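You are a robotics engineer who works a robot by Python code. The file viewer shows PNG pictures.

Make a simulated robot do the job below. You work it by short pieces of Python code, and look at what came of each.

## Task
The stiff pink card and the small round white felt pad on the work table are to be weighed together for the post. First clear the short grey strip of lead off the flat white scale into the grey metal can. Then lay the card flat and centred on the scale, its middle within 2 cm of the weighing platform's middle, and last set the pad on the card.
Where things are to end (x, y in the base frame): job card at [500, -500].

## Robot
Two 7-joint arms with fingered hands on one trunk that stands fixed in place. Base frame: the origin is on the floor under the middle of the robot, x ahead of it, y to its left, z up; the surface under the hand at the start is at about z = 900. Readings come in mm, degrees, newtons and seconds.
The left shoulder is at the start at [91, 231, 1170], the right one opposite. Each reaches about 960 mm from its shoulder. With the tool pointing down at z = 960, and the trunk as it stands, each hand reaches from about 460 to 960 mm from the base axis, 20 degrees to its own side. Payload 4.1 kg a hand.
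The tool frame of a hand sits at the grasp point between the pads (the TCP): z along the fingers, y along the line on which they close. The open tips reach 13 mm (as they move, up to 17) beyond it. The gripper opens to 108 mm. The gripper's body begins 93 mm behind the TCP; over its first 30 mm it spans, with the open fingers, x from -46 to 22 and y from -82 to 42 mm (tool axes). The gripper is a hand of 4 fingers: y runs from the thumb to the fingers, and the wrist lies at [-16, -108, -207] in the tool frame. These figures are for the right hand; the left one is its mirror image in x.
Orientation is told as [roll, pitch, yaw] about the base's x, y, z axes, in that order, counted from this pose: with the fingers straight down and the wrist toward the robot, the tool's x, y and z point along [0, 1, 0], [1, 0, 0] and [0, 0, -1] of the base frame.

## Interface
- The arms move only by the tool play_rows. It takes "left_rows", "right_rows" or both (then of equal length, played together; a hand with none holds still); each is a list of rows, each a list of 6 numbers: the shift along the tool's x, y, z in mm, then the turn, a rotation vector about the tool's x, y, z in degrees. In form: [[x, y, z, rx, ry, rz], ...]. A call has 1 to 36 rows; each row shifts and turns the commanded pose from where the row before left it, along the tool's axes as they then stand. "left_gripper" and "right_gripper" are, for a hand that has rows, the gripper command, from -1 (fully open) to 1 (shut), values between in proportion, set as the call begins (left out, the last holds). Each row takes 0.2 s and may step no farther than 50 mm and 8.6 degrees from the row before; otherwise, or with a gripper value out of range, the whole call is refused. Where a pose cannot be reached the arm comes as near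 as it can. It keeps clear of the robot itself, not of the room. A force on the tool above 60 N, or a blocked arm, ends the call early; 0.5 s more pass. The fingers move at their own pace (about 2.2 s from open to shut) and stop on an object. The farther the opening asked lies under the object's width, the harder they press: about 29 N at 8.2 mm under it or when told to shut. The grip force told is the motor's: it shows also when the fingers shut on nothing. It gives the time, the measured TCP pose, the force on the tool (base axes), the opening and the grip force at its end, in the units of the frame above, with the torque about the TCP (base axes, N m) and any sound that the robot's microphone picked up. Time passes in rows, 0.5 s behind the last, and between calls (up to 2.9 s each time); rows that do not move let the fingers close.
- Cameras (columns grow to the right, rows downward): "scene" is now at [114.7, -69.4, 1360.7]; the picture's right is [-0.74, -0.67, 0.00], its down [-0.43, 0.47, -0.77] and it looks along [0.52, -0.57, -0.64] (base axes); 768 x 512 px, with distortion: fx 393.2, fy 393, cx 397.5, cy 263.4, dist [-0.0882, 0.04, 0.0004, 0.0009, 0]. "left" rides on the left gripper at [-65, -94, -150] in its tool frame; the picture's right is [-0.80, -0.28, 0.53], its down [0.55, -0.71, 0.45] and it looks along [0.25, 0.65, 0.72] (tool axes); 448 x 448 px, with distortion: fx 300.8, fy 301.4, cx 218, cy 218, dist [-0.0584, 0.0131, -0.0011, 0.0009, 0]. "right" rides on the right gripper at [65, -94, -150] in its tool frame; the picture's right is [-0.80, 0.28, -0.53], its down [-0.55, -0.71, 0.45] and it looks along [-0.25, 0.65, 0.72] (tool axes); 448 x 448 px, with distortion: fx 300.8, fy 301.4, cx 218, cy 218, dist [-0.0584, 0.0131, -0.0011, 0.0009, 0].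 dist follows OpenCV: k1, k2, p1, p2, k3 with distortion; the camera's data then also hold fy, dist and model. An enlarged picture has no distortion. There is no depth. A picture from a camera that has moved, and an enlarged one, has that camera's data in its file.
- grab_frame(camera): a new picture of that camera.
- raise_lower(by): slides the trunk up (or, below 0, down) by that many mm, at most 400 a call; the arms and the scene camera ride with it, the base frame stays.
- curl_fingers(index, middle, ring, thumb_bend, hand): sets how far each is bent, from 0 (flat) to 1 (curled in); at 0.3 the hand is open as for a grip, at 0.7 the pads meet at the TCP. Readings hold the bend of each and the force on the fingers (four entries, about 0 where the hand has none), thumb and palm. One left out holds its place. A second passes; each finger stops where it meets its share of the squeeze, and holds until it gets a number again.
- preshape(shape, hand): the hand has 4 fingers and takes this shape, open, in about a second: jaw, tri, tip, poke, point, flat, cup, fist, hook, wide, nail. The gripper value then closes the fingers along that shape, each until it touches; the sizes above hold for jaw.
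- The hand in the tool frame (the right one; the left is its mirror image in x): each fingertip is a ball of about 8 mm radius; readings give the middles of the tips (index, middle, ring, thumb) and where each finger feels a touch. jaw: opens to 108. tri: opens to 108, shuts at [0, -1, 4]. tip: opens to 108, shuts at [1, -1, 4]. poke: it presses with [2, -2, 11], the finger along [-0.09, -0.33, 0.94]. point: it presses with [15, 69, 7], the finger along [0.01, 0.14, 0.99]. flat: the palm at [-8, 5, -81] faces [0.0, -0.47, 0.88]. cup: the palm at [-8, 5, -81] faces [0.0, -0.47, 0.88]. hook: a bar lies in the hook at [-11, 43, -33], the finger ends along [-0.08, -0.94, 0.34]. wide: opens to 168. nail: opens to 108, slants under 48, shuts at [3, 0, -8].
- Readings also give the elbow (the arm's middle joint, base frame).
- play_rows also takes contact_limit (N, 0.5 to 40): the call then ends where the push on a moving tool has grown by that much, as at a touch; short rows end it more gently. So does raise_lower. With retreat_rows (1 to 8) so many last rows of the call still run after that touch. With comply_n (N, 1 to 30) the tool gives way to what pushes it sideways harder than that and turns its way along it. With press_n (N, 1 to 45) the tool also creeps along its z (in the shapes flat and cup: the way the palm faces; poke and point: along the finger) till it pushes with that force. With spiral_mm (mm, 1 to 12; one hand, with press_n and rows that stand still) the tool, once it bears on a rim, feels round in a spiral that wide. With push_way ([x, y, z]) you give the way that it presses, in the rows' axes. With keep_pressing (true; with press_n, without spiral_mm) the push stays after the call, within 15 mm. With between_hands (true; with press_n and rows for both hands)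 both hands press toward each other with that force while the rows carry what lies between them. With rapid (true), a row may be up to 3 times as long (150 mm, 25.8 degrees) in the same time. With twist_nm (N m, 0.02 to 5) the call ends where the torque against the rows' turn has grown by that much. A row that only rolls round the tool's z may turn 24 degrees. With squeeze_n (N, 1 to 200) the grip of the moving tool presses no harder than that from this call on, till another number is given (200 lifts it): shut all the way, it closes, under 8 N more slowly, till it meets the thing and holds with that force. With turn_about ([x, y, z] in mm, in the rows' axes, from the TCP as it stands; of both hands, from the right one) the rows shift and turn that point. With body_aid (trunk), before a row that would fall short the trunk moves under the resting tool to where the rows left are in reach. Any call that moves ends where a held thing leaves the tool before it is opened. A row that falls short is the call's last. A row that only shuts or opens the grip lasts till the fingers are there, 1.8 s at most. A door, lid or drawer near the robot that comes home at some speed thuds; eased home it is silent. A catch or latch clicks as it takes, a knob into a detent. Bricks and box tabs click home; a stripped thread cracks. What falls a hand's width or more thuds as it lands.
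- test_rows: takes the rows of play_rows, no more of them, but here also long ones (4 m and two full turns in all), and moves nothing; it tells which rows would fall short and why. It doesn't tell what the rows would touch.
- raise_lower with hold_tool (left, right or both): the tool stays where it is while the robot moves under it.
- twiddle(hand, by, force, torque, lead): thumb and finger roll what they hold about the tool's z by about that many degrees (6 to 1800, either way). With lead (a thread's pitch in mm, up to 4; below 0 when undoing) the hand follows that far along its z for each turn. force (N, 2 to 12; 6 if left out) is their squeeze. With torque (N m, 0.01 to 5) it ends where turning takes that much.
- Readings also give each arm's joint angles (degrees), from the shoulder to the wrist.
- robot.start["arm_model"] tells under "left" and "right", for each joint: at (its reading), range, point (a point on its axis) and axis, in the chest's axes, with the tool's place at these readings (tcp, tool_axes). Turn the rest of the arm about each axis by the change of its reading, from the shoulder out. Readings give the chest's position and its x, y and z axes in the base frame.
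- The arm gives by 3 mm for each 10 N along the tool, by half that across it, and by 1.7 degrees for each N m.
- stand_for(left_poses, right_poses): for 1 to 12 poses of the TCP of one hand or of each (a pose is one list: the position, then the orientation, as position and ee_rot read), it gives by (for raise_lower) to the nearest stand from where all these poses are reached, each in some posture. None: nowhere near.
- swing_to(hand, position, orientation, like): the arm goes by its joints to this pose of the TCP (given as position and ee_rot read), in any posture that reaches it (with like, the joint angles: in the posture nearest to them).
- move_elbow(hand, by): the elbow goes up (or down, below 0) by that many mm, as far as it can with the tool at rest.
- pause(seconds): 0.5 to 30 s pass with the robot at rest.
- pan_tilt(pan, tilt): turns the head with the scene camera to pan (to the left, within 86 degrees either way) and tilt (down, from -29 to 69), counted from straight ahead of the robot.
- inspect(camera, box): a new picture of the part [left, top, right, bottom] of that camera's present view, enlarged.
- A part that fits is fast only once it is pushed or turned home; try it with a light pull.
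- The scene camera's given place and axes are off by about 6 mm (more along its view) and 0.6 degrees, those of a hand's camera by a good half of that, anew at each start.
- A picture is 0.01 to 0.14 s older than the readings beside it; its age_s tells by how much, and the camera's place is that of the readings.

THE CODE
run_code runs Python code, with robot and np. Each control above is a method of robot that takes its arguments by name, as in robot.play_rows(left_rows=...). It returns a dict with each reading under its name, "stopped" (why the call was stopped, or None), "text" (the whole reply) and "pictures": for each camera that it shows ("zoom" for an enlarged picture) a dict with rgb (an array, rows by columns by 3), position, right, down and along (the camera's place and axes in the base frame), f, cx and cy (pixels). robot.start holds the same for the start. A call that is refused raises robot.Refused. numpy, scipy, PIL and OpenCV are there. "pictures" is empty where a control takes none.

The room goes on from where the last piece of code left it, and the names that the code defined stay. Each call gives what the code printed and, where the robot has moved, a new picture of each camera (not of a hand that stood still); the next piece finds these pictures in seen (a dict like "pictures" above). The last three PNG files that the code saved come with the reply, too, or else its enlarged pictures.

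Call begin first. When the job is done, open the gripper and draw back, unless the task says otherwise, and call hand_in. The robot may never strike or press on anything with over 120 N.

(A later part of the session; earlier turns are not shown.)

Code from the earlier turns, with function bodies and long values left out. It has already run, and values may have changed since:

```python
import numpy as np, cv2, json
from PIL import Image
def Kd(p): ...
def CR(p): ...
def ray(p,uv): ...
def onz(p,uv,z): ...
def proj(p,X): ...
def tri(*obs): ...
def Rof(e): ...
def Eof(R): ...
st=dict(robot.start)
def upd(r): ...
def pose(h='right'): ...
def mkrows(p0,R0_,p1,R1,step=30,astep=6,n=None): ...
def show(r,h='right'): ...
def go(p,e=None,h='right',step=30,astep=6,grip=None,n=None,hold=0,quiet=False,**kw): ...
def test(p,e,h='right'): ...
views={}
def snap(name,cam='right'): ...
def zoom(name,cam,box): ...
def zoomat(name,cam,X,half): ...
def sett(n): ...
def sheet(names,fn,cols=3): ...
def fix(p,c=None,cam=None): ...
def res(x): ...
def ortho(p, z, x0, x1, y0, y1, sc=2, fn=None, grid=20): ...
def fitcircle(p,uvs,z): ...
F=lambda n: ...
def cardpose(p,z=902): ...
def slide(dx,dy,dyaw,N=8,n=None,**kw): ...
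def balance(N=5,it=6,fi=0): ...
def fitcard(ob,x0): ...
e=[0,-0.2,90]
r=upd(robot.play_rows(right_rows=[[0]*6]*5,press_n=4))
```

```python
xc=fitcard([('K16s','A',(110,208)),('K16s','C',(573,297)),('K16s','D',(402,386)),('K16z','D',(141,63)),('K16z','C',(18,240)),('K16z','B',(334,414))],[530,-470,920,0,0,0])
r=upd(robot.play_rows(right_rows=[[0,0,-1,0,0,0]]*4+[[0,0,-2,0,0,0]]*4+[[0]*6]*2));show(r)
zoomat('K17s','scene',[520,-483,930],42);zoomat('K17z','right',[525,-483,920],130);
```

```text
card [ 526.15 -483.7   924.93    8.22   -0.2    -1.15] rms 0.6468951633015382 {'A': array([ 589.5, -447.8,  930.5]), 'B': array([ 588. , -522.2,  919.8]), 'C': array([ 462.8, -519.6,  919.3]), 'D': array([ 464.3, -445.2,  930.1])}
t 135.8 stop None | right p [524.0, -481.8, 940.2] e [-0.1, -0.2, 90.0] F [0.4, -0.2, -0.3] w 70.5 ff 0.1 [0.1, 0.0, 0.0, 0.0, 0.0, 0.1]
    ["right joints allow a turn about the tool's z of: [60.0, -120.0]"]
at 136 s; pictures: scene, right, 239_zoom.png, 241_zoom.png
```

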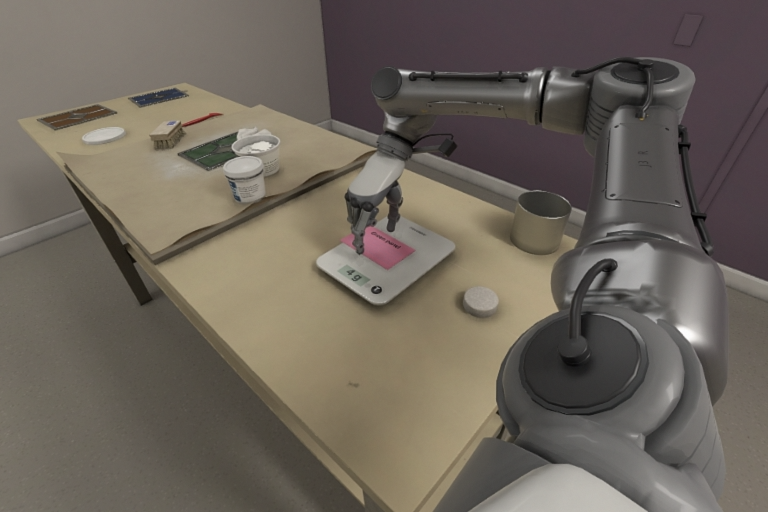

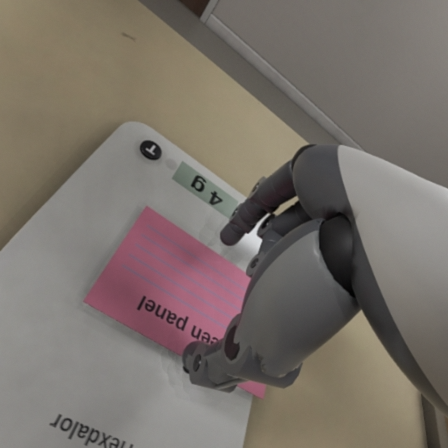

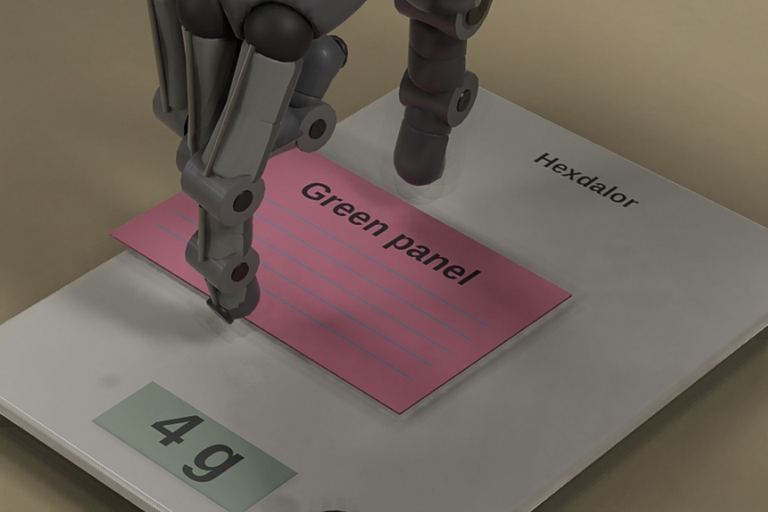

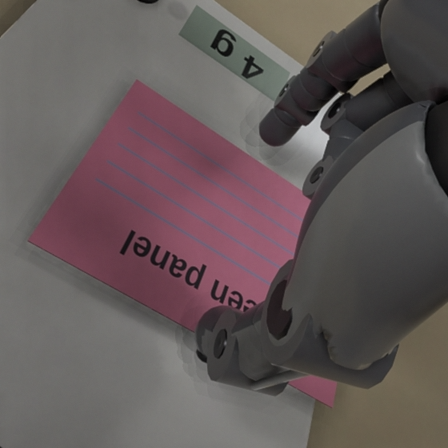

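```python
xc=fitcard([('K17s','A',(110,235)),('K17s','C',(572,295)),('K17s','D',(401,413)),('K17z','D',(137,80)),('K17z','C',(28,242)),('K17z','B',(333,407))],[530,-470,920,0,0,0])
e=[0,-0.1,90+xc[5]];px,py=xc[0]-2,xc[1]-0.5
go([px,py,938],e,step=6,grip=-0.42,hold=5);print(st['right_fingertips'])
go([px,py,926],e,step=2,contact_limit=2)
r=upd(robot.play_rows(right_rows=[[0]*6]*5,press_n=3));show(r);print(r['right_fingertips'])
balance(3,4)
zoomat('K18s','scene',[520,-483,930],42);zoomat('K18z','right',[525,-483,920],130);
```

```text
card [ 527.04 -483.6   919.89    0.33   -0.15   -0.96] rms 0.38073997976012797 {'A': array([ 590.3, -447.1,  920.3]), 'B': array([ 589. , -522.2,  919.8]), 'C': array([ 463.8, -520.1,  919.5]), 'D': array([ 465.1, -445. ,  919.9])}
t 137.1 stop None | right p [525.2, -483.4, 938.5] e [0.0, -0.3, 89.2] F [-0.1, 0.3, 0.0] w 73.7 ff 0.1 [0.0, 0.1, 0.0, 0.0, 0.1, 0.0]
    ["right joints allow a turn about the tool's z of: [60.0, -120.0]"]
[[-0.5, 46.4, 4.2], [-9.7, -3.6, -51.1], [-26.8, -8.0, -60.1], [-4.5, -46.0, 3.3]]
t 138.8 stop stopped in row 6 (right hand): the force on the tool changed by as much as was asked; the commanded pose now lies on the row's line, as far along as the tool got | right p [525.9, -483.6, 930.0] e [0.0, -0.2, 89.2] F [-0.2, -0.5, 0.8] w 73.9 ff 0.0 [0.3, 0.1, 0.0, 0.0, 0.9, 0.0]
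    ["right joints allow a turn about the tool's z of: [60.0, -120.0]", "stopped in row 6 (right hand): the force on the tool changed by as much as was asked; the commanded pose now lies on the row's line, as far along as the tool got"]
t 140.2 stop None | right p [526.2, -484.0, 930.2] e [0.1, -0.5, 89.0] F [1.0, 0.1, 3.7] w 78.6 ff 0.0 [3.4, 0.0, 0.1, 0.0, 0.6, 0.1]
    ["right joints allow a turn about the tool's z of: [60.0, -120.0]"]
[[-0.5, 46.1, 5.2], [-9.7, -3.6, -51.1], [-26.8, -8.0, -60.1], [-4.7, -46.9, 2.9]]
t 141.6 stop None | right p [525.6, -483.6, 930.4] e [0.0, -0.2, 89.1] F [-0.3, -0.2, 3.7] w 82.6 ff 3.1 [0.9, 0.1, 0.0, 0.0, 3.1, 0.0]
    ["right joints allow a turn about the tool's z of: [60.0, -120.0]"]
at 142 s; pictures: scene, right, 248_zoom.png, 250_zoom.png
```

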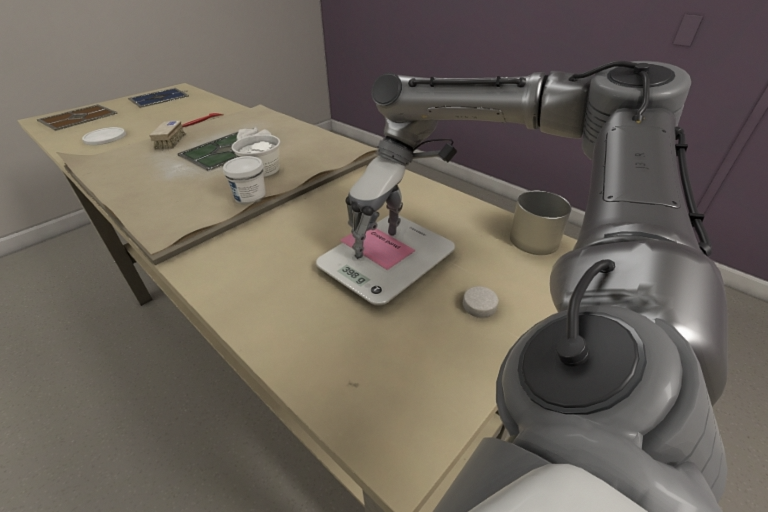

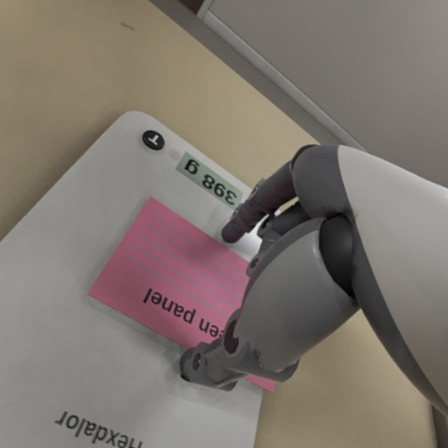

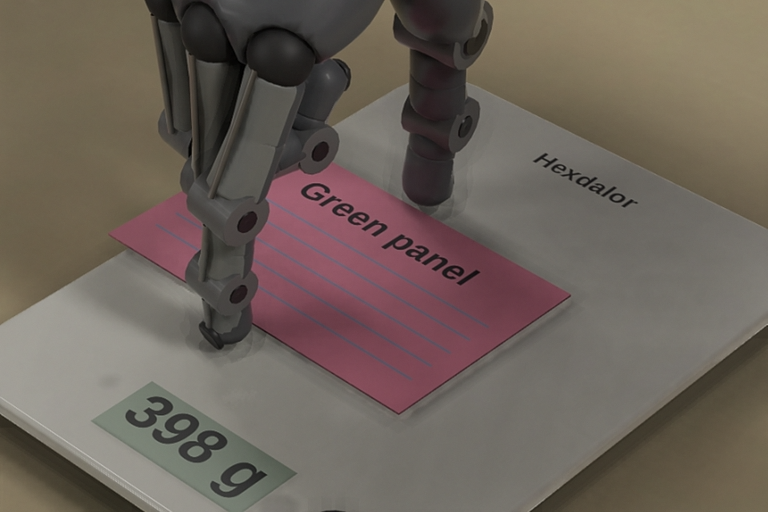

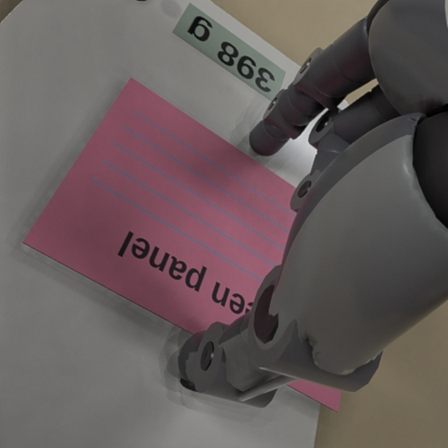

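```python
r=upd(robot.play_rows(right_rows=[[0]*6]*6,right_gripper=-0.19,squeeze_n=4,press_n=4));show(r);print(r['right_fingertips'])
zoomat('K19s','scene',[520,-483,930],42)
r=upd(robot.play_rows(right_rows=[[0]*6]*6,right_gripper=0.05,squeeze_n=5,press_n=3));show(r);print(r['right_fingertips'])
zoomat('K20s','scene',[520,-483,930],42);zoomat('K20z','right',[525,-483,920],130);
```

```text
t 142.9 stop None | right p [526.7, -484.0, 930.9] e [-0.2, -0.5, 89.2] F [0.3, 0.8, 3.1] w 70.3 ff 3.7 [3.6, 0.0, 0.1, 0.0, 0.4, 0.0]
    ["right joints allow a turn about the tool's z of: [60.0, -120.0]"]
[[-0.6, 41.4, 3.8], [-8.8, -4.3, -59.3], [-26.7, -6.0, -68.1], [-4.1, -37.0, 0.6]]
t 144.7 stop None | right p [526.8, -483.7, 930.7] e [-0.2, -0.4, 89.2] F [-0.3, 0.4, 3.9] w 70.3 ff 5.2 [3.1, 0.0, 0.1, 0.1, 0.9, 0.0]
    ["right joints allow a turn about the tool's z of: [60.0, -120.0]"]
[[0.9, 38.5, 4.1], [-8.8, -2.6, -61.6], [-27.3, -5.6, -68.8], [-3.3, -35.9, 0.0]]
at 145 s; pictures: scene, right, 254_zoom.png, 257_zoom.png, 259_zoom.png
```

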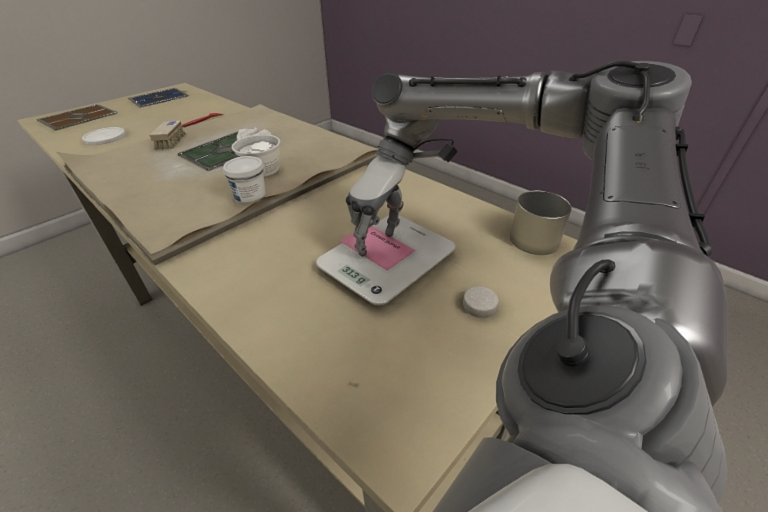

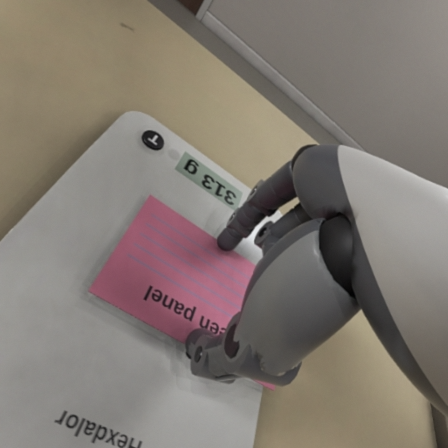

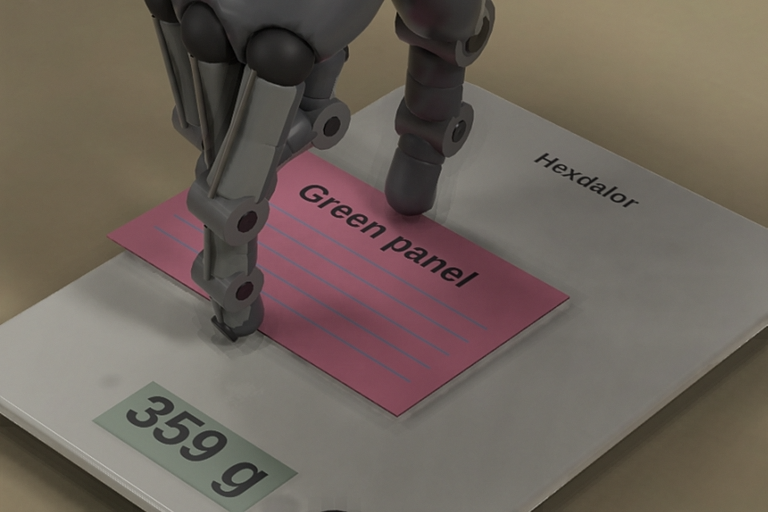

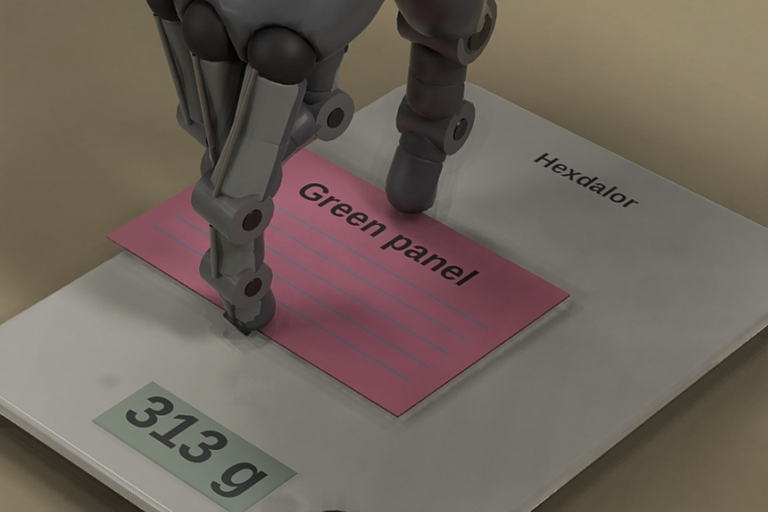

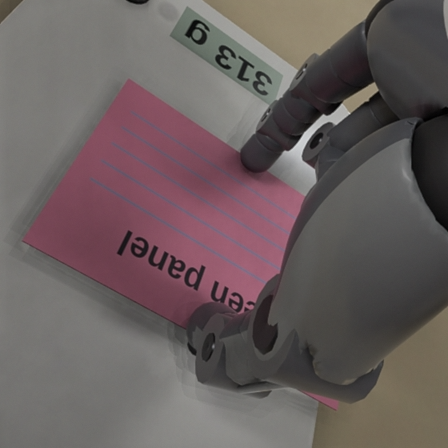

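```python
r=upd(robot.play_rows(right_rows=[[0]*6]*4,right_gripper=0.05,squeeze_n=7,press_n=2.5));show(r);print(r['right_fingertips'])
r=upd(robot.play_rows(right_rows=[[0,0,-1,0,0,0]]*3+[[0]*6]));show(r)
p0,R0_=pose()
go(p0+[-13,-6,0],R0_,step=2.5,hold=1);print(st['right_fingertips'])
zoomat('K21s','scene',[510,-490,930],42);zoomat('K21z','right',[512,-490,920],140);
```

```text
t 145.9 stop None | right p [526.7, -483.4, 930.7] e [-0.1, -0.4, 89.2] F [0.2, 0.0, 3.1] w 70.6 ff 7.0 [6.0, 0.0, 0.0, 0.1, 2.3, 0.0]
    ["right joints allow a turn about the tool's z of: [60.0, -120.0]"]
[[-0.1, 37.7, 4.6], [-9.1, -2.5, -65.0], [-27.2, -4.5, -70.1], [-3.3, -35.9, 0.0]]
t 147.2 stop None | right p [524.9, -483.8, 933.1] e [0.0, -0.3, 89.1] F [0.6, -0.2, 0.3] w 70.5 ff 7.3 [2.6, 0.0, 0.1, 0.0, 2.0, 0.1]
    ["right joints allow a turn about the tool's z of: [60.0, -120.0]"]
t 149.2 stop None | right p [512.7, -490.5, 931.8] e [0.0, -0.3, 89.1] F [-0.1, 0.3, -0.2] w 70.4 ff 6.5 [2.9, 0.0, 0.0, 0.0, 2.2, 0.0]
    ["right joints allow a turn about the tool's z of: [60.0, -120.0]"]
[[-0.5, 37.3, 4.7], [-9.1, -2.5, -65.0], [-27.2, -4.5, -70.1], [-3.1, -35.4, -0.6]]
at 149 s; pictures: scene, right, 265_zoom.png, 267_zoom.png
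```

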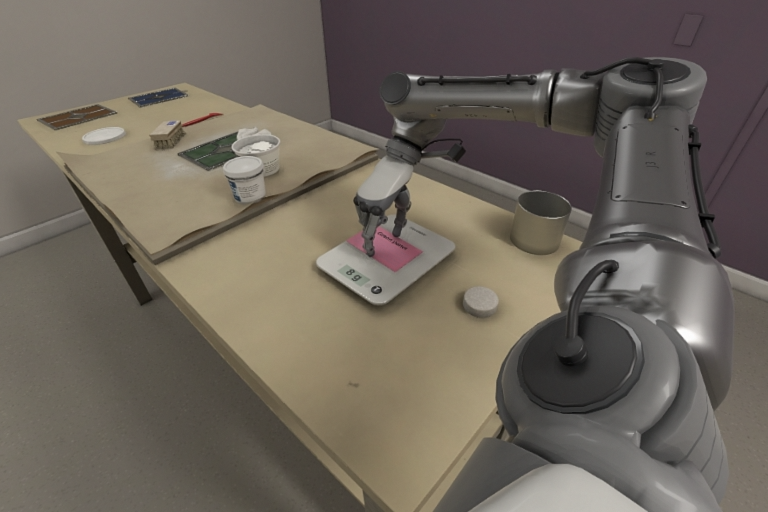

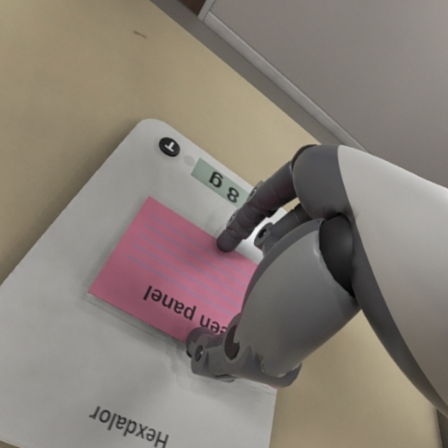

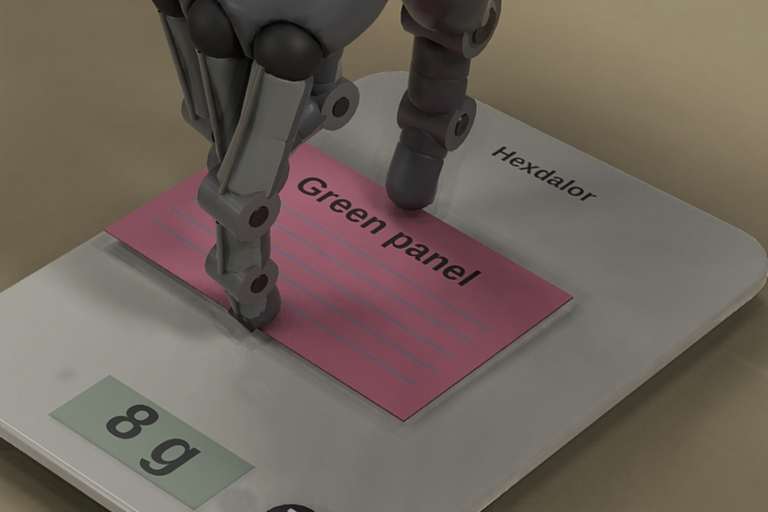

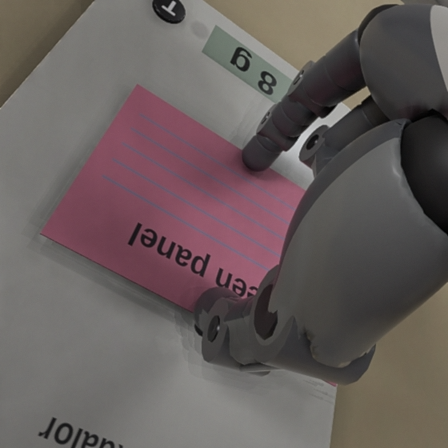

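```python
xc=fitcard([('K21s','A',(103,230)),('K21s','C',(574,297)),('K21s','D',(405,421)),('K21z','D',(138,84)),('K21z','C',(40,234))],[515,-490,920,0,0,0])
p0,R0_=pose()
go(p0+[499.5-xc[0],-496-xc[1],0.7],R0_,step=2.5,hold=1)
r=upd(robot.play_rows(right_rows=[[0,0,0.7,0,0,0]]*5,contact_limit=1));show(r)
r=upd(robot.play_rows(right_rows=[[0]*6]*6,right_gripper=-0.55));show(r);print(r['right_fingertips'])
zoomat('K22s','scene',[500,-496,930],42)
r=upd(robot.play_rows(right_rows=[[0,0,-3,0,0,0]]*4+[[0,0,-12,0,0,0]]*5));show(r)
snap('K23');zoomat('K23s','scene',[500,-485,920],55);zoomat('K23z','right',[500,-490,920],140);
```

```text
card [ 512.88 -487.14  923.24   -0.39   -2.72    0.02] rms 0.7183585407931975 {'A': array([ 575.4, -449.5,  926. ]), 'B': array([ 575.4, -524.7,  926.5]), 'C': array([ 450.4, -524.8,  920.5]), 'D': array([ 450.3, -449.6,  920. ])}
t 151.2 stop None | right p [498.2, -498.6, 934.8] e [0.0, -0.3, 89.1] F [0.5, -0.9, 0.3] w 70.6 ff 7.1 [2.9, 0.1, 0.1, 0.0, 2.3, 0.1]
    ["right joints allow a turn about the tool's z of: [60.0, -120.0]"]
t 152.7 stop stopped in row 5 (right hand): the force on the tool changed by as much as was asked; the commanded pose now lies on the row's line, as far along as the tool got | right p [499.8, -497.5, 930.7] e [0.0, -0.3, 89.1] F [0.3, 0.3, 1.2] w 70.5 ff 7.2 [4.7, 0.0, 0.0, 0.0, 2.6, 0.0]
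    ["right joints allow a turn about the tool's z of: [60.0, -120.0]", "stopped in row 5 (right hand): the force on the tool changed by as much as was asked; the commanded pose now lies on the row's line, as far along as the tool got"]
t 155.1 stop None | right p [499.4, -497.3, 930.8] e [0.0, -0.3, 89.1] F [0.6, 0.4, -0.6] w 84.3 ff 0.1 [0.0, 0.0, 0.0, 0.0, 0.1, 0.1]
    ["right joints allow a turn about the tool's z of: [60.0, -120.0]"]
[[0.8, 49.5, 3.7], [-9.5, -4.2, -51.2], [-25.9, -8.3, -59.8], [-5.7, -48.7, 3.1]]
t 157.3 stop None | right p [498.1, -499.1, 1001.9] e [0.0, -0.2, 89.0] F [0.3, 0.1, 1.3] w 84.3 ff 0.1 [0.0, 0.0, 0.0, 0.0, 0.1, 0.1]
    ["right joints allow a turn about the tool's z of: [210.0, -120.0]"]
at 157 s; pictures: scene, right, 273_zoom.png, 277_zoom.png, 279_zoom.png
```

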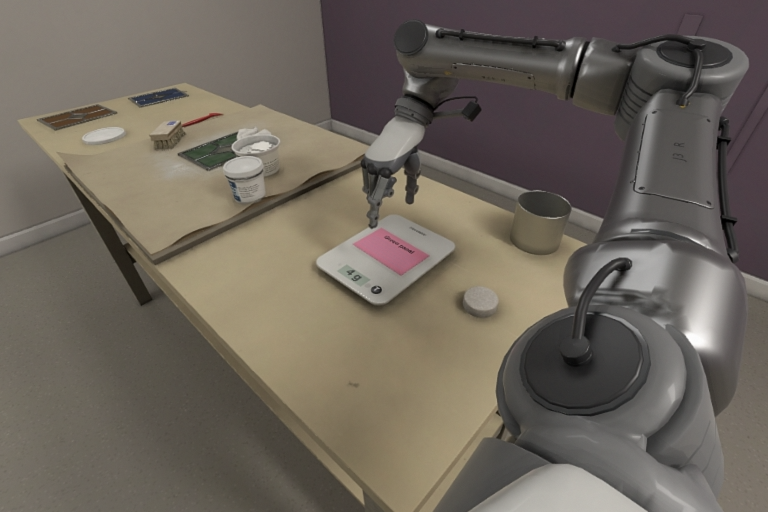

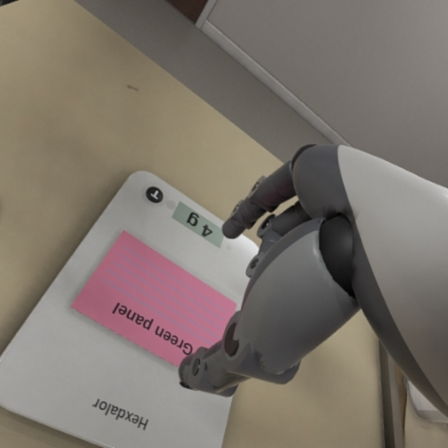

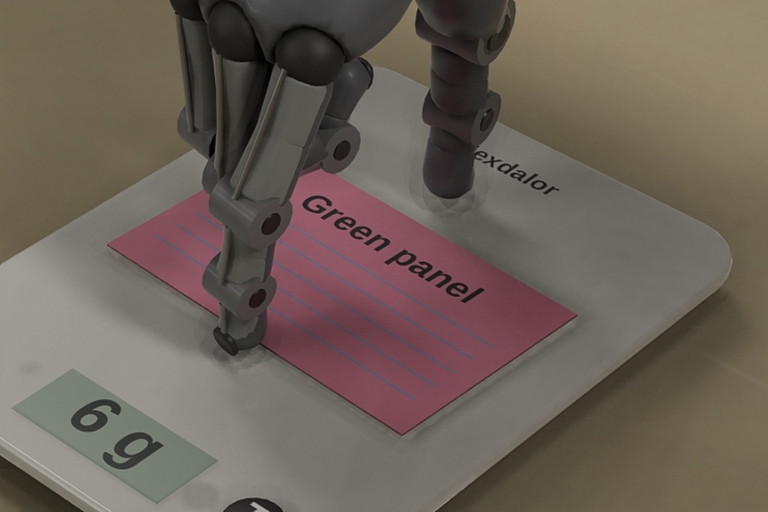

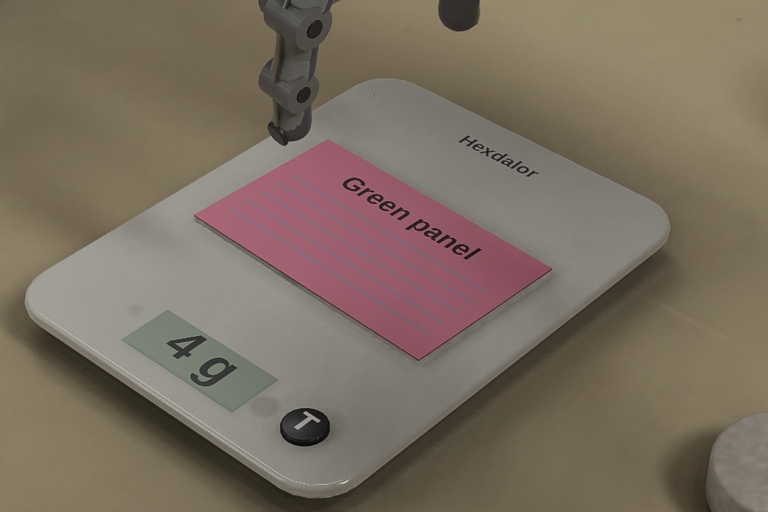

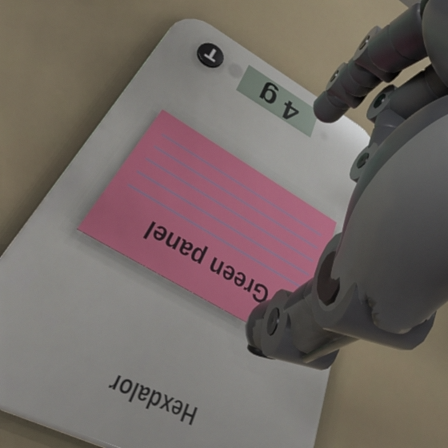

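```python
xc=fitcard([('K23s','A',(194,216)),('K23s','B',(328,139)),('K23s','C',(552,269)),('K23s','D',(420,360)),('K23z','D',(162,110)),('K23z','C',(77,230)),('K23z','A',(336,223))],[500,-496,920,0,0,0])
for yw in (0,-30,30): test([308.5,-496,915],[0,0,yw])
go([400,-496,1030],[0,0,0],step=25)
r=upd(robot.preshape(shape='tri',hand='right'))
go([308.5,-496,975],[0,0,0],step=20,grip=-0.5,hold=3,squeeze_n=6);print(st['right_fingertips'],st['right_joint angles'],st['right_elbow'])
snap('P1');zoomat('P1z','right',[308,-496,916],110);zoomat('P1s','scene',[308,-496,940],55);
```

```text
card [ 499.04 -489.63  920.34   -0.13   -0.44   -2.29] rms 0.4878683451002705 {'A': array([ 563.1, -454.6,  920.7]), 'B': array([ 560.1, -529.7,  920.9]), 'C': array([ 435. , -524.7,  919.9]), 'D': array([ 438. , -449.6,  919.8])}
right hand would fall short: row 12 (row 12: joint 4, 5 at its end (1 is at the shoulder); short by 8.0 mm and 3.0 degrees; another posture of the arm reaches the last pose; with body_aid the robot looks for a place from which the rows are in reach)
right fingertips at the last pose, as now bent (base frame): [[358.0, -496.0, 913.0], [305.0, -505.0, 968.0], [301.0, -523.0, 977.0], [260.0, -501.0, 914.0]]
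every row is in reach
right fingertips at the last pose, as now bent (base frame): [[352.0, -520.0, 912.0], [301.0, -502.0, 967.0], [289.0, -515.0, 976.0], [264.0, -476.0, 914.0]]
every row is in reach
right fingertips at the last pose, as now bent (base frame): [[352.0, -471.0, 912.0], [310.0, -505.0, 967.0], [316.0, -523.0, 976.0], [270.0, -525.0, 913.0]]
t 160.7 stop None | right p [400.9, -494.6, 1033.8] e [0.1, 0.0, -0.1] F [-0.3, 0.6, 0.6] w 84.3 ff 0.1 [0.0, 0.0, 0.0, 0.0, 0.0, 0.0]
    ["right joints allow a turn about the tool's z of: [0.0, 0.0]"]
t 163.8 stop None | right p [308.8, -494.6, 976.6] e [-0.1, 0.0, -0.1] F [0.3, 0.3, 0.2] w 82.8 ff 0.0 [0.0, 0.0, 0.1, 0.0, 0.0, 0.0]
    ["right joints allow a turn about the tool's z of: [0.0, -340.0]"]
[[10.2, 47.5, 4.9], [-9.5, 48.0, 3.7], [-25.9, -8.3, -59.8], [-3.9, -48.1, 2.9]] [39.5, 147.2, -91.2, 145.2, 10.6, -1.8, 89.3] [-57.6, -489.4, 1407.8]
at 164 s; pictures: scene, right, 289_zoom.png, 291_zoom.png
```

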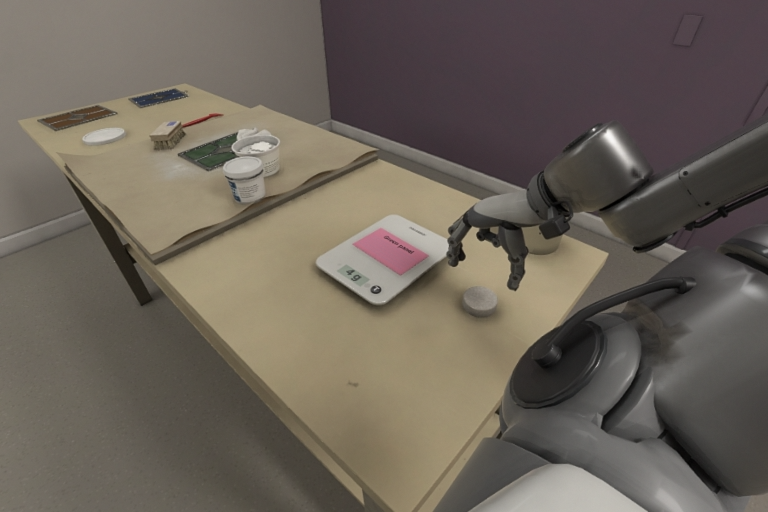

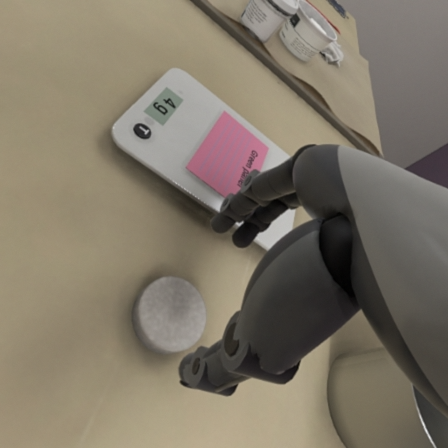

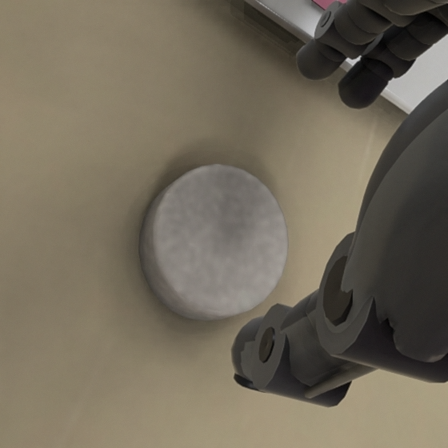

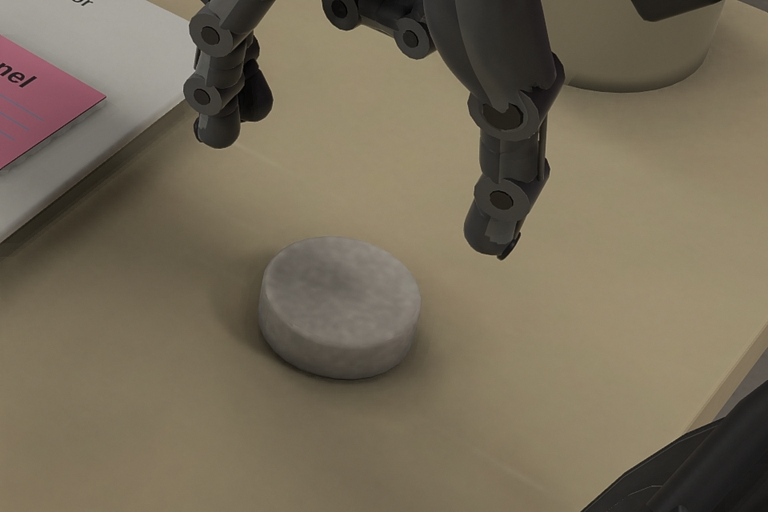

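```python
for z in (914,917,920):
    print(z,fitcircle(views['P1z'],[(154,230),(170,186),(218,165),(262,183),(288,235),(278,282),(232,314),(185,302),(162,272)],z),
     fitcircle(views['P1s'],[(263,280),(280,250),(330,237),(385,252),(420,290),(410,328),(360,347),(305,337),(272,310)],z))
p0,R0_=pose()
for yw in (20,35,50):
    R1=Rof([0,0,yw]);a=np.array([308.5,-496,975.]);b=np.array([308.5,-496,915.]);c=np.array([499,-490,975.])
    rows=mkrows(p0,R0_,a,R1,30,6)+mkrows(a,R1,b,R1,15)+mkrows(b,R1,a,R1,15)+mkrows(a,R1,c,R1,25)+mkrows(c,R1,c-[0,0,42],R1,20)
    print(yw,robot.test_rows(right_rows=rows)['text'])
```

```text
914 (array([ 307.02, -496.05]), np.float64(28.019531788493225), np.float64(0.2112405646495004)) (array([ 309.76, -498.96]), np.float64(27.67142964559093), np.float64(0.19508616573840484))
917 (array([ 305.78, -495.04]), np.float64(27.621005468820314), np.float64(0.2082360560292445)) (array([ 308.41, -496.08]), np.float64(27.485678916886837), np.float64(0.19377660573695507))
920 (array([ 304.53, -494.02]), np.float64(27.222479149160552), np.float64(0.20523154740898006)) (array([ 307.06, -493.21]), np.float64(27.299928188175752), np.float64(0.1924670457354945))
20 every row is in reach
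right fingertips at the last pose, as now bent (base frame): [[541.0, -466.0, 926.0], [548.0, -485.0, 927.0], [501.0, -520.0, 991.0], [455.0, -514.0, 928.0]]
35 every row is in reach
right fingertips at the last pose, as now bent (base frame): [[533.0, -456.0, 926.0], [544.0, -473.0, 927.0], [508.0, -519.0, 991.0], [462.0, -524.0, 928.0]]
50 every row is in reach
right fingertips at the last pose, as now bent (base frame): [[523.0, -449.0, 926.0], [539.0, -462.0, 927.0], [516.0, -516.0, 991.0], [472.0, -533.0, 928.0]]
at 164 s; pictures: scene
```

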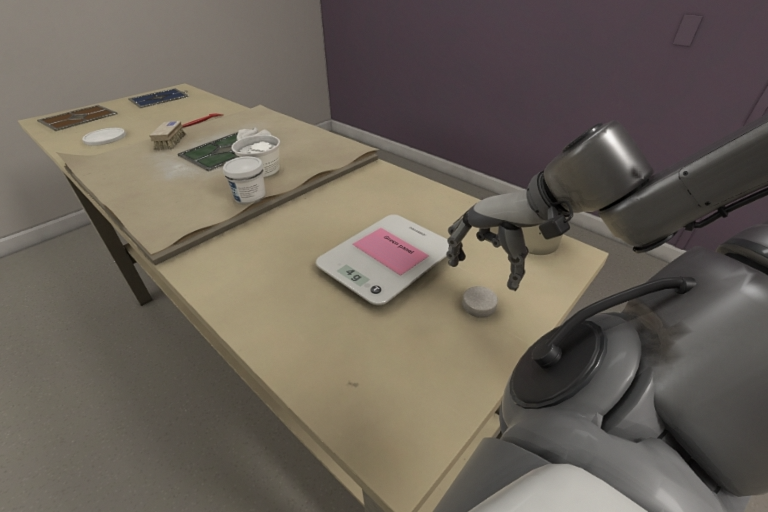

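```python
e=[0,0,35]
go([307,-495,975],e,step=20,astep=4,hold=1)
go([307,-495,935],e,step=10,hold=2)
go([307,-495,915.5],e,step=4,contact_limit=2,hold=1);print(st['right_joint angles'])
zoomat('P2z','right',[308,-496,916],130);zoomat('P2s','scene',[308,-496,925],50);
```

```text
t 166.1 stop None | right p [308.1, -496.5, 973.5] e [0.0, 0.0, 35.1] F [-0.3, -0.1, 0.6] w 82.8 ff 0.1 [0.0, 0.1, 0.1, 0.1, 0.1, 0.0]
    ["right joints allow a turn about the tool's z of: [40.0, -300.0]"]
t 167.5 stop None | right p [307.9, -495.7, 934.8] e [0.1, 0.1, 34.9] F [0.1, -0.2, 0.5] w 82.8 ff 0.0 [0.0, 0.0, 0.0, 0.1, 0.0, 0.1]
    ["right joints allow a turn about the tool's z of: [40.0, -360.0]"]
t 168.8 stop None | right p [305.0, -495.6, 914.7] e [0.2, 0.0, 34.9] F [-0.2, -0.3, -0.1] w 82.8 ff 0.0 [0.0, 0.0, 0.1, 0.0, 0.1, 0.0]
    ["right joints allow a turn about the tool's z of: [40.0, -250.0]"]
[45.8, 134.6, -100.7, 130.3, -6.4, 21.2, 73.2]
at 169 s; pictures: scene, right, 301_zoom.png, 303_zoom.png
```

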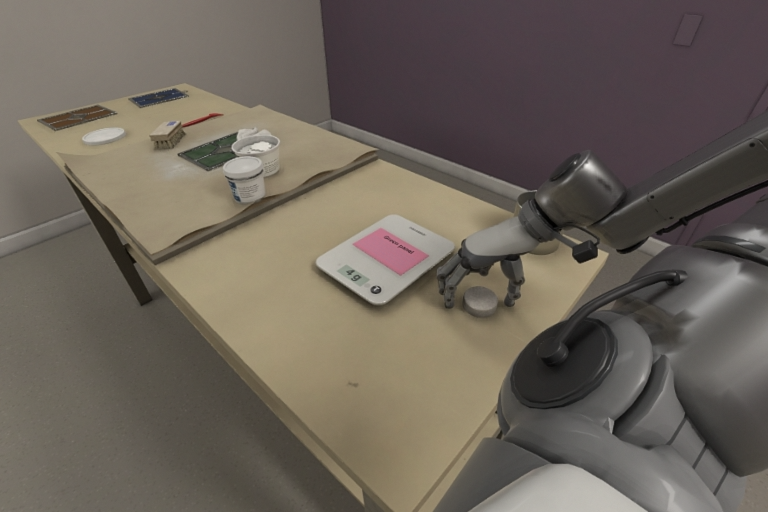

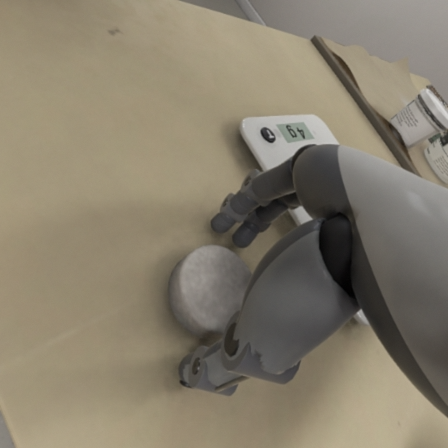

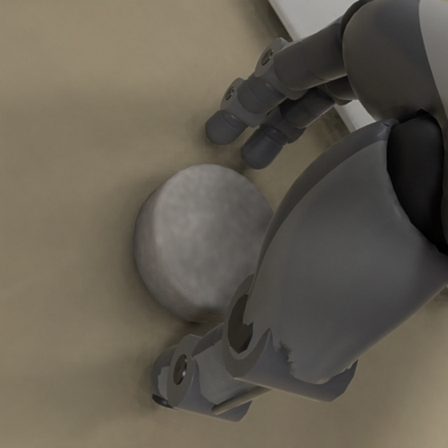

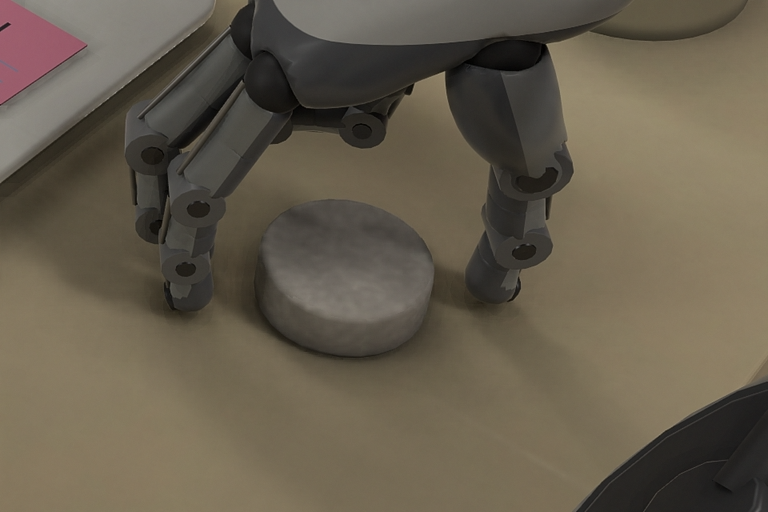

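```python
r=upd(robot.play_rows(right_rows=[[0]*6]*10,right_gripper=0.5,squeeze_n=6));show(r);print(r['right_fingertips'])
zgrip=r['right_position'][2]
r=upd(robot.play_rows(right_rows=[[0,0,-4,0,0,0]]*4+[[0]*6]*2));show(r);print(r['right_fingertips'])
zoomat('P3z','right',[308,-496,930],130);zoomat('P3s','scene',[308,-496,935],50);
```

```text
t 171.9 stop None | right p [305.3, -495.8, 914.9] e [0.1, 0.1, 34.9] F [-0.1, 1.3, 0.1] w 41.5 ff 5.3 [2.2, 3.0, 0.1, 0.0, 5.1, 0.0]
    ["right joints allow a turn about the tool's z of: [40.0, -250.0]"]
[[8.6, 26.4, 3.5], [-8.6, 25.9, 4.0], [-27.4, -3.9, -71.3], [-2.4, -31.8, 3.2]]
t 173.6 stop None | right p [305.7, -496.4, 931.5] e [0.1, 0.1, 34.9] F [-0.2, 0.1, -0.9] w 40.0 ff 6.3 [2.0, 2.4, 0.0, 0.1, 4.6, 0.0]
    ["right joints allow a turn about the tool's z of: [40.0, -260.0]"]
[[10.3, 25.7, 5.1], [-9.3, 26.4, 4.8], [-27.4, -3.9, -71.3], [-4.1, -30.7, 3.3]]
at 174 s; pictures: scene, right, 308_zoom.png, 310_zoom.png
```

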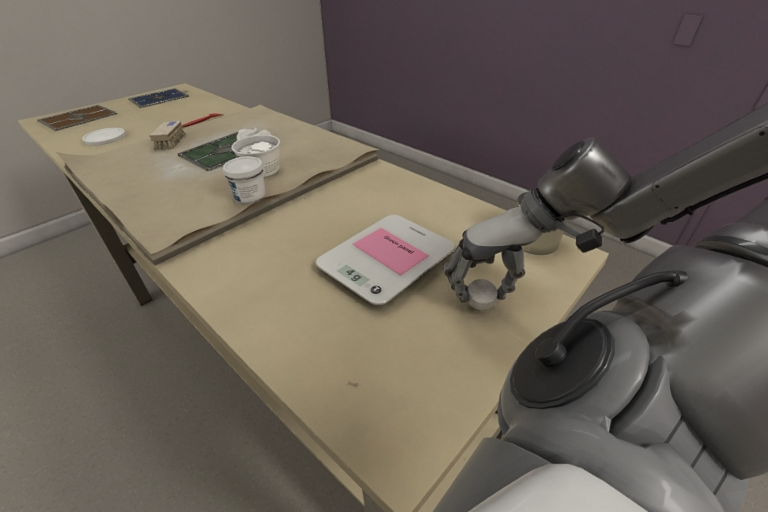

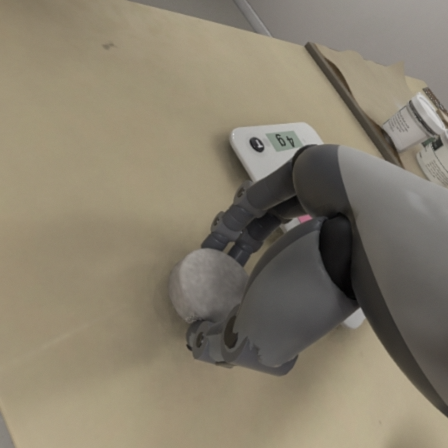

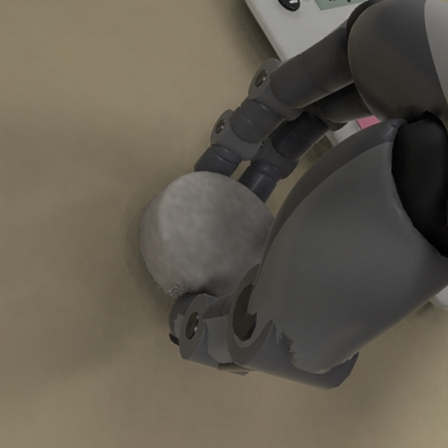

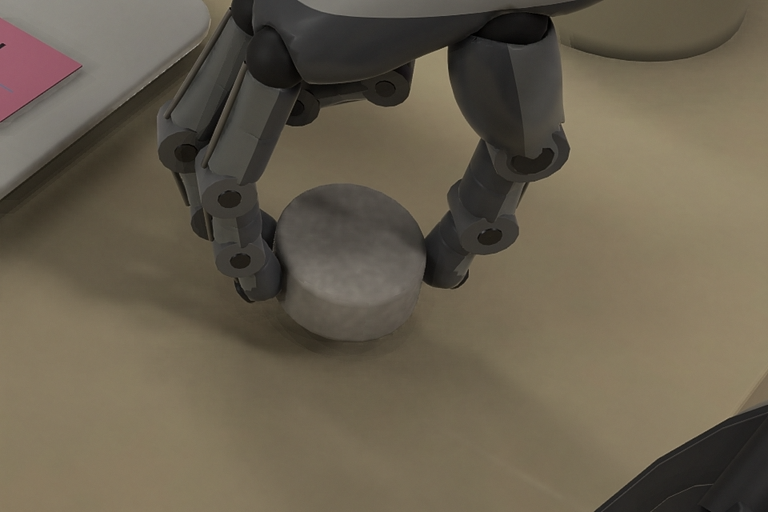

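```python
go([306,-496,962],e,step=8)
go([500,-491,962],e,step=12,hold=1)
go([500,-491,944],e,step=5,hold=2);print(st['right_fingertips'])
zoomat('P4z','right',[500,-490,930],150);zoomat('P4s','scene',[500,-490,935],50);
```

```text
t 174.9 stop None | right p [306.1, -495.5, 961.8] e [0.1, 0.1, 34.9] F [0.0, -0.3, 0.0] w 40.0 ff 6.3 [1.9, 2.4, 0.0, 0.0, 4.4, 0.0]
    ["right joints allow a turn about the tool's z of: [40.0, -310.0]"]
t 179.8 stop None | right p [499.3, -489.5, 961.9] e [-0.6, -0.3, 35.0] F [0.0, 0.2, -1.1] w 40.4 ff 5.9 [1.7, 2.5, 0.0, 0.0, 4.4, 0.0]
    ["right joints allow a turn about the tool's z of: [50.0, -330.0]"]
t 181.5 stop None | right p [500.3, -491.0, 943.5] e [0.0, -0.2, 35.1] F [0.0, 0.0, -0.3] w 40.7 ff 5.8 [1.9, 2.5, 0.0, 0.0, 4.4, 0.0]
    ["right joints allow a turn about the tool's z of: [20.0, -330.0]"]
[[10.4, 26.1, 4.3], [-9.3, 26.4, 4.8], [-27.4, -3.9, -71.3], [-4.1, -30.7, 3.3]]
at 181 s; pictures: scene, right, 316_zoom.png, 318_zoom.png
```

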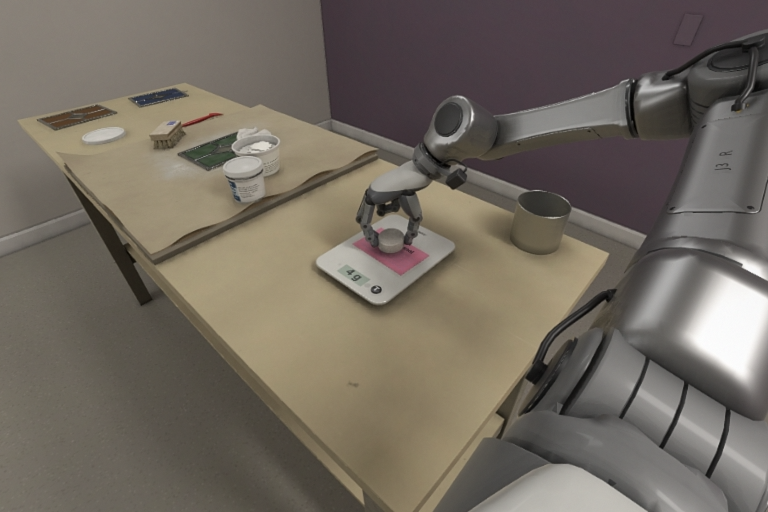

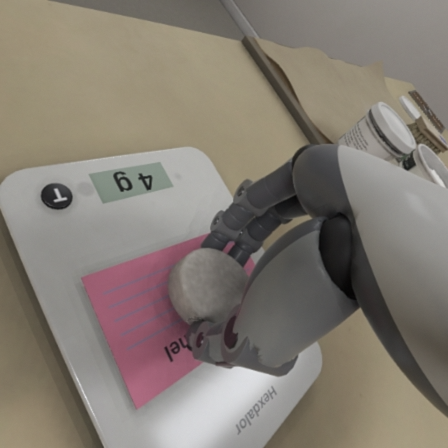

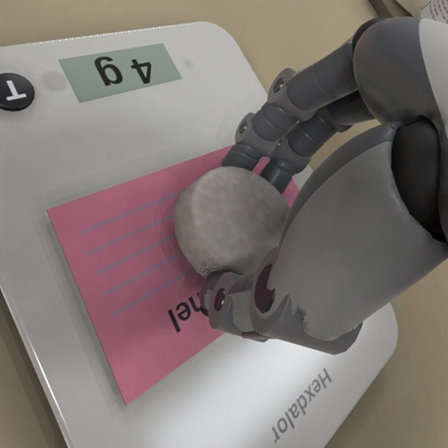

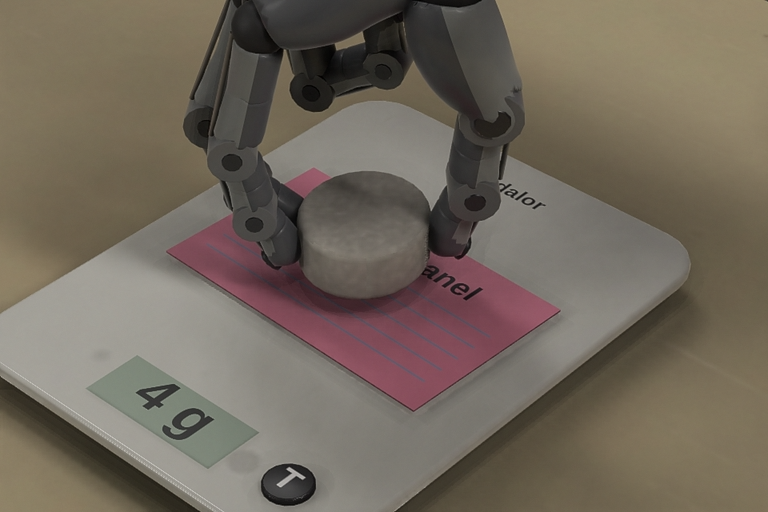

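```python
r=upd(robot.play_rows(right_rows=[[0,0,1,0,0,0]]*10+[[0]*6]*2,contact_limit=1.2));show(r)
zoomat('P5s','scene',[500,-490,930],50);
```

```text
t 184.8 stop stopped in row 12 (right hand): the force on the tool changed by as much as was asked; the commanded pose now lies on the row's line, as far along as the tool got | right p [500.1, -490.5, 935.0] e [0.0, -0.3, 35.1] F [-1.1, 0.5, 1.2] w 40.4 ff 6.2 [1.6, 3.2, 0.1, 0.0, 4.5, 0.0]
    ["right joints allow a turn about the tool's z of: [20.0, -330.0]", "stopped in row 12 (right hand): the force on the tool changed by as much as was asked; the commanded pose now lies on the row's line, as far along as the tool got"]
at 185 s; pictures: scene, right, 322_zoom.png
```

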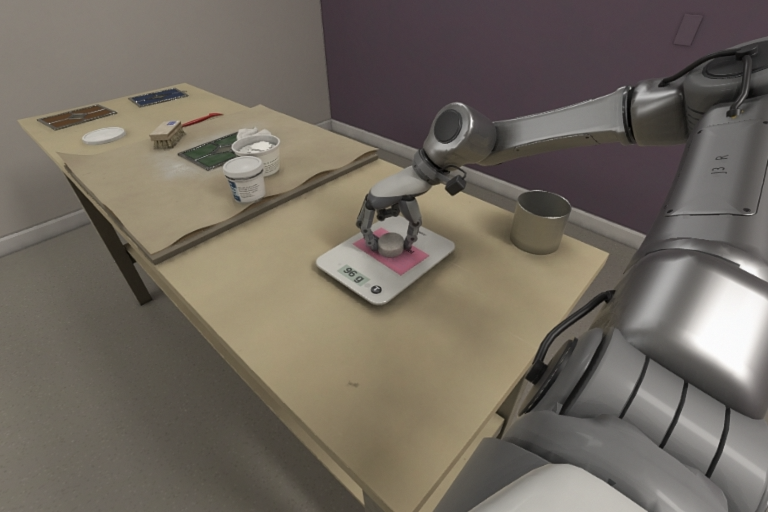

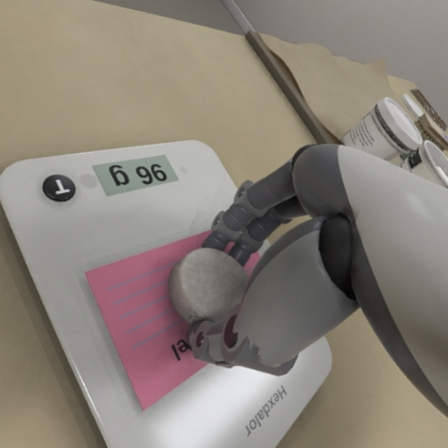

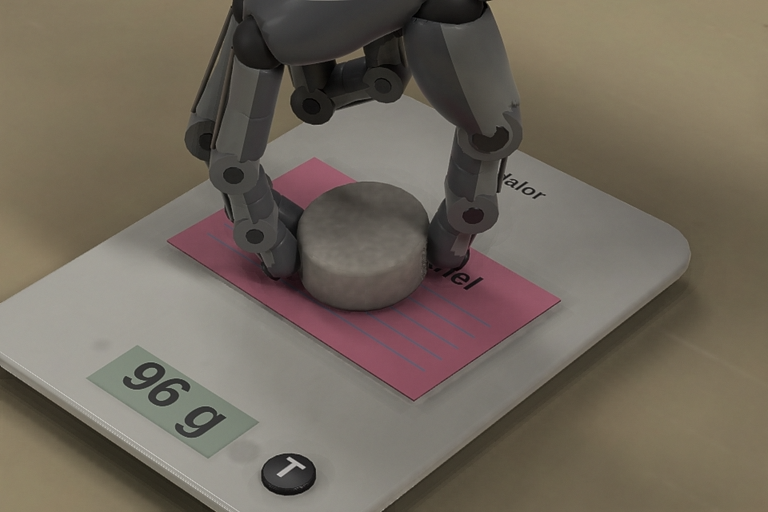

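```python
r=upd(robot.play_rows(right_rows=[[0]*6]*7,right_gripper=-0.4));show(r)
r=upd(robot.play_rows(right_rows=[[0,0,-4,0,0,0]]*5+[[0,0,-15,0,0,0]]*6));show(r)
go([500,-560,1130],[0,0,20],step=20,grip=-1)
r=upd(robot.pause(seconds=3))
snap('E1');snap('E1s','scene');zoomat('E1z','right',[500,-485,920],100);zoomat('E1sz','scene',[500,-485,920],55);
```

```text
t 187.5 stop None | right p [500.1, -490.5, 934.7] e [0.0, -0.3, 35.1] F [-0.2, 0.9, 0.1] w 77.1 ff 0.0 [0.2, 0.0, 0.1, 0.0, 0.0, 0.0]
    ["right joints allow a turn about the tool's z of: [20.0, -330.0]"]
t 190.3 stop None | right p [498.8, -491.0, 1045.0] e [0.0, -0.3, 35.1] F [0.3, 0.0, 0.5] w 77.1 ff 0.0 [0.1, 0.0, 0.0, 0.0, 0.0, 0.0]
    ["right joints allow a turn about the tool's z of: [40.0, -320.0]"]
t 191.9 stop None | right p [501.2, -560.1, 1130.8] e [0.1, 0.2, 20.2] F [0.1, 0.4, -0.5] w 104.6 ff 0.0 [0.0, 0.0, 0.1, 0.0, 0.1, 0.0]
    ["right joints allow a turn about the tool's z of: [30.0, -20.0]"]
at 195 s; pictures: scene, right, 331_zoom.png, 333_zoom.png
```

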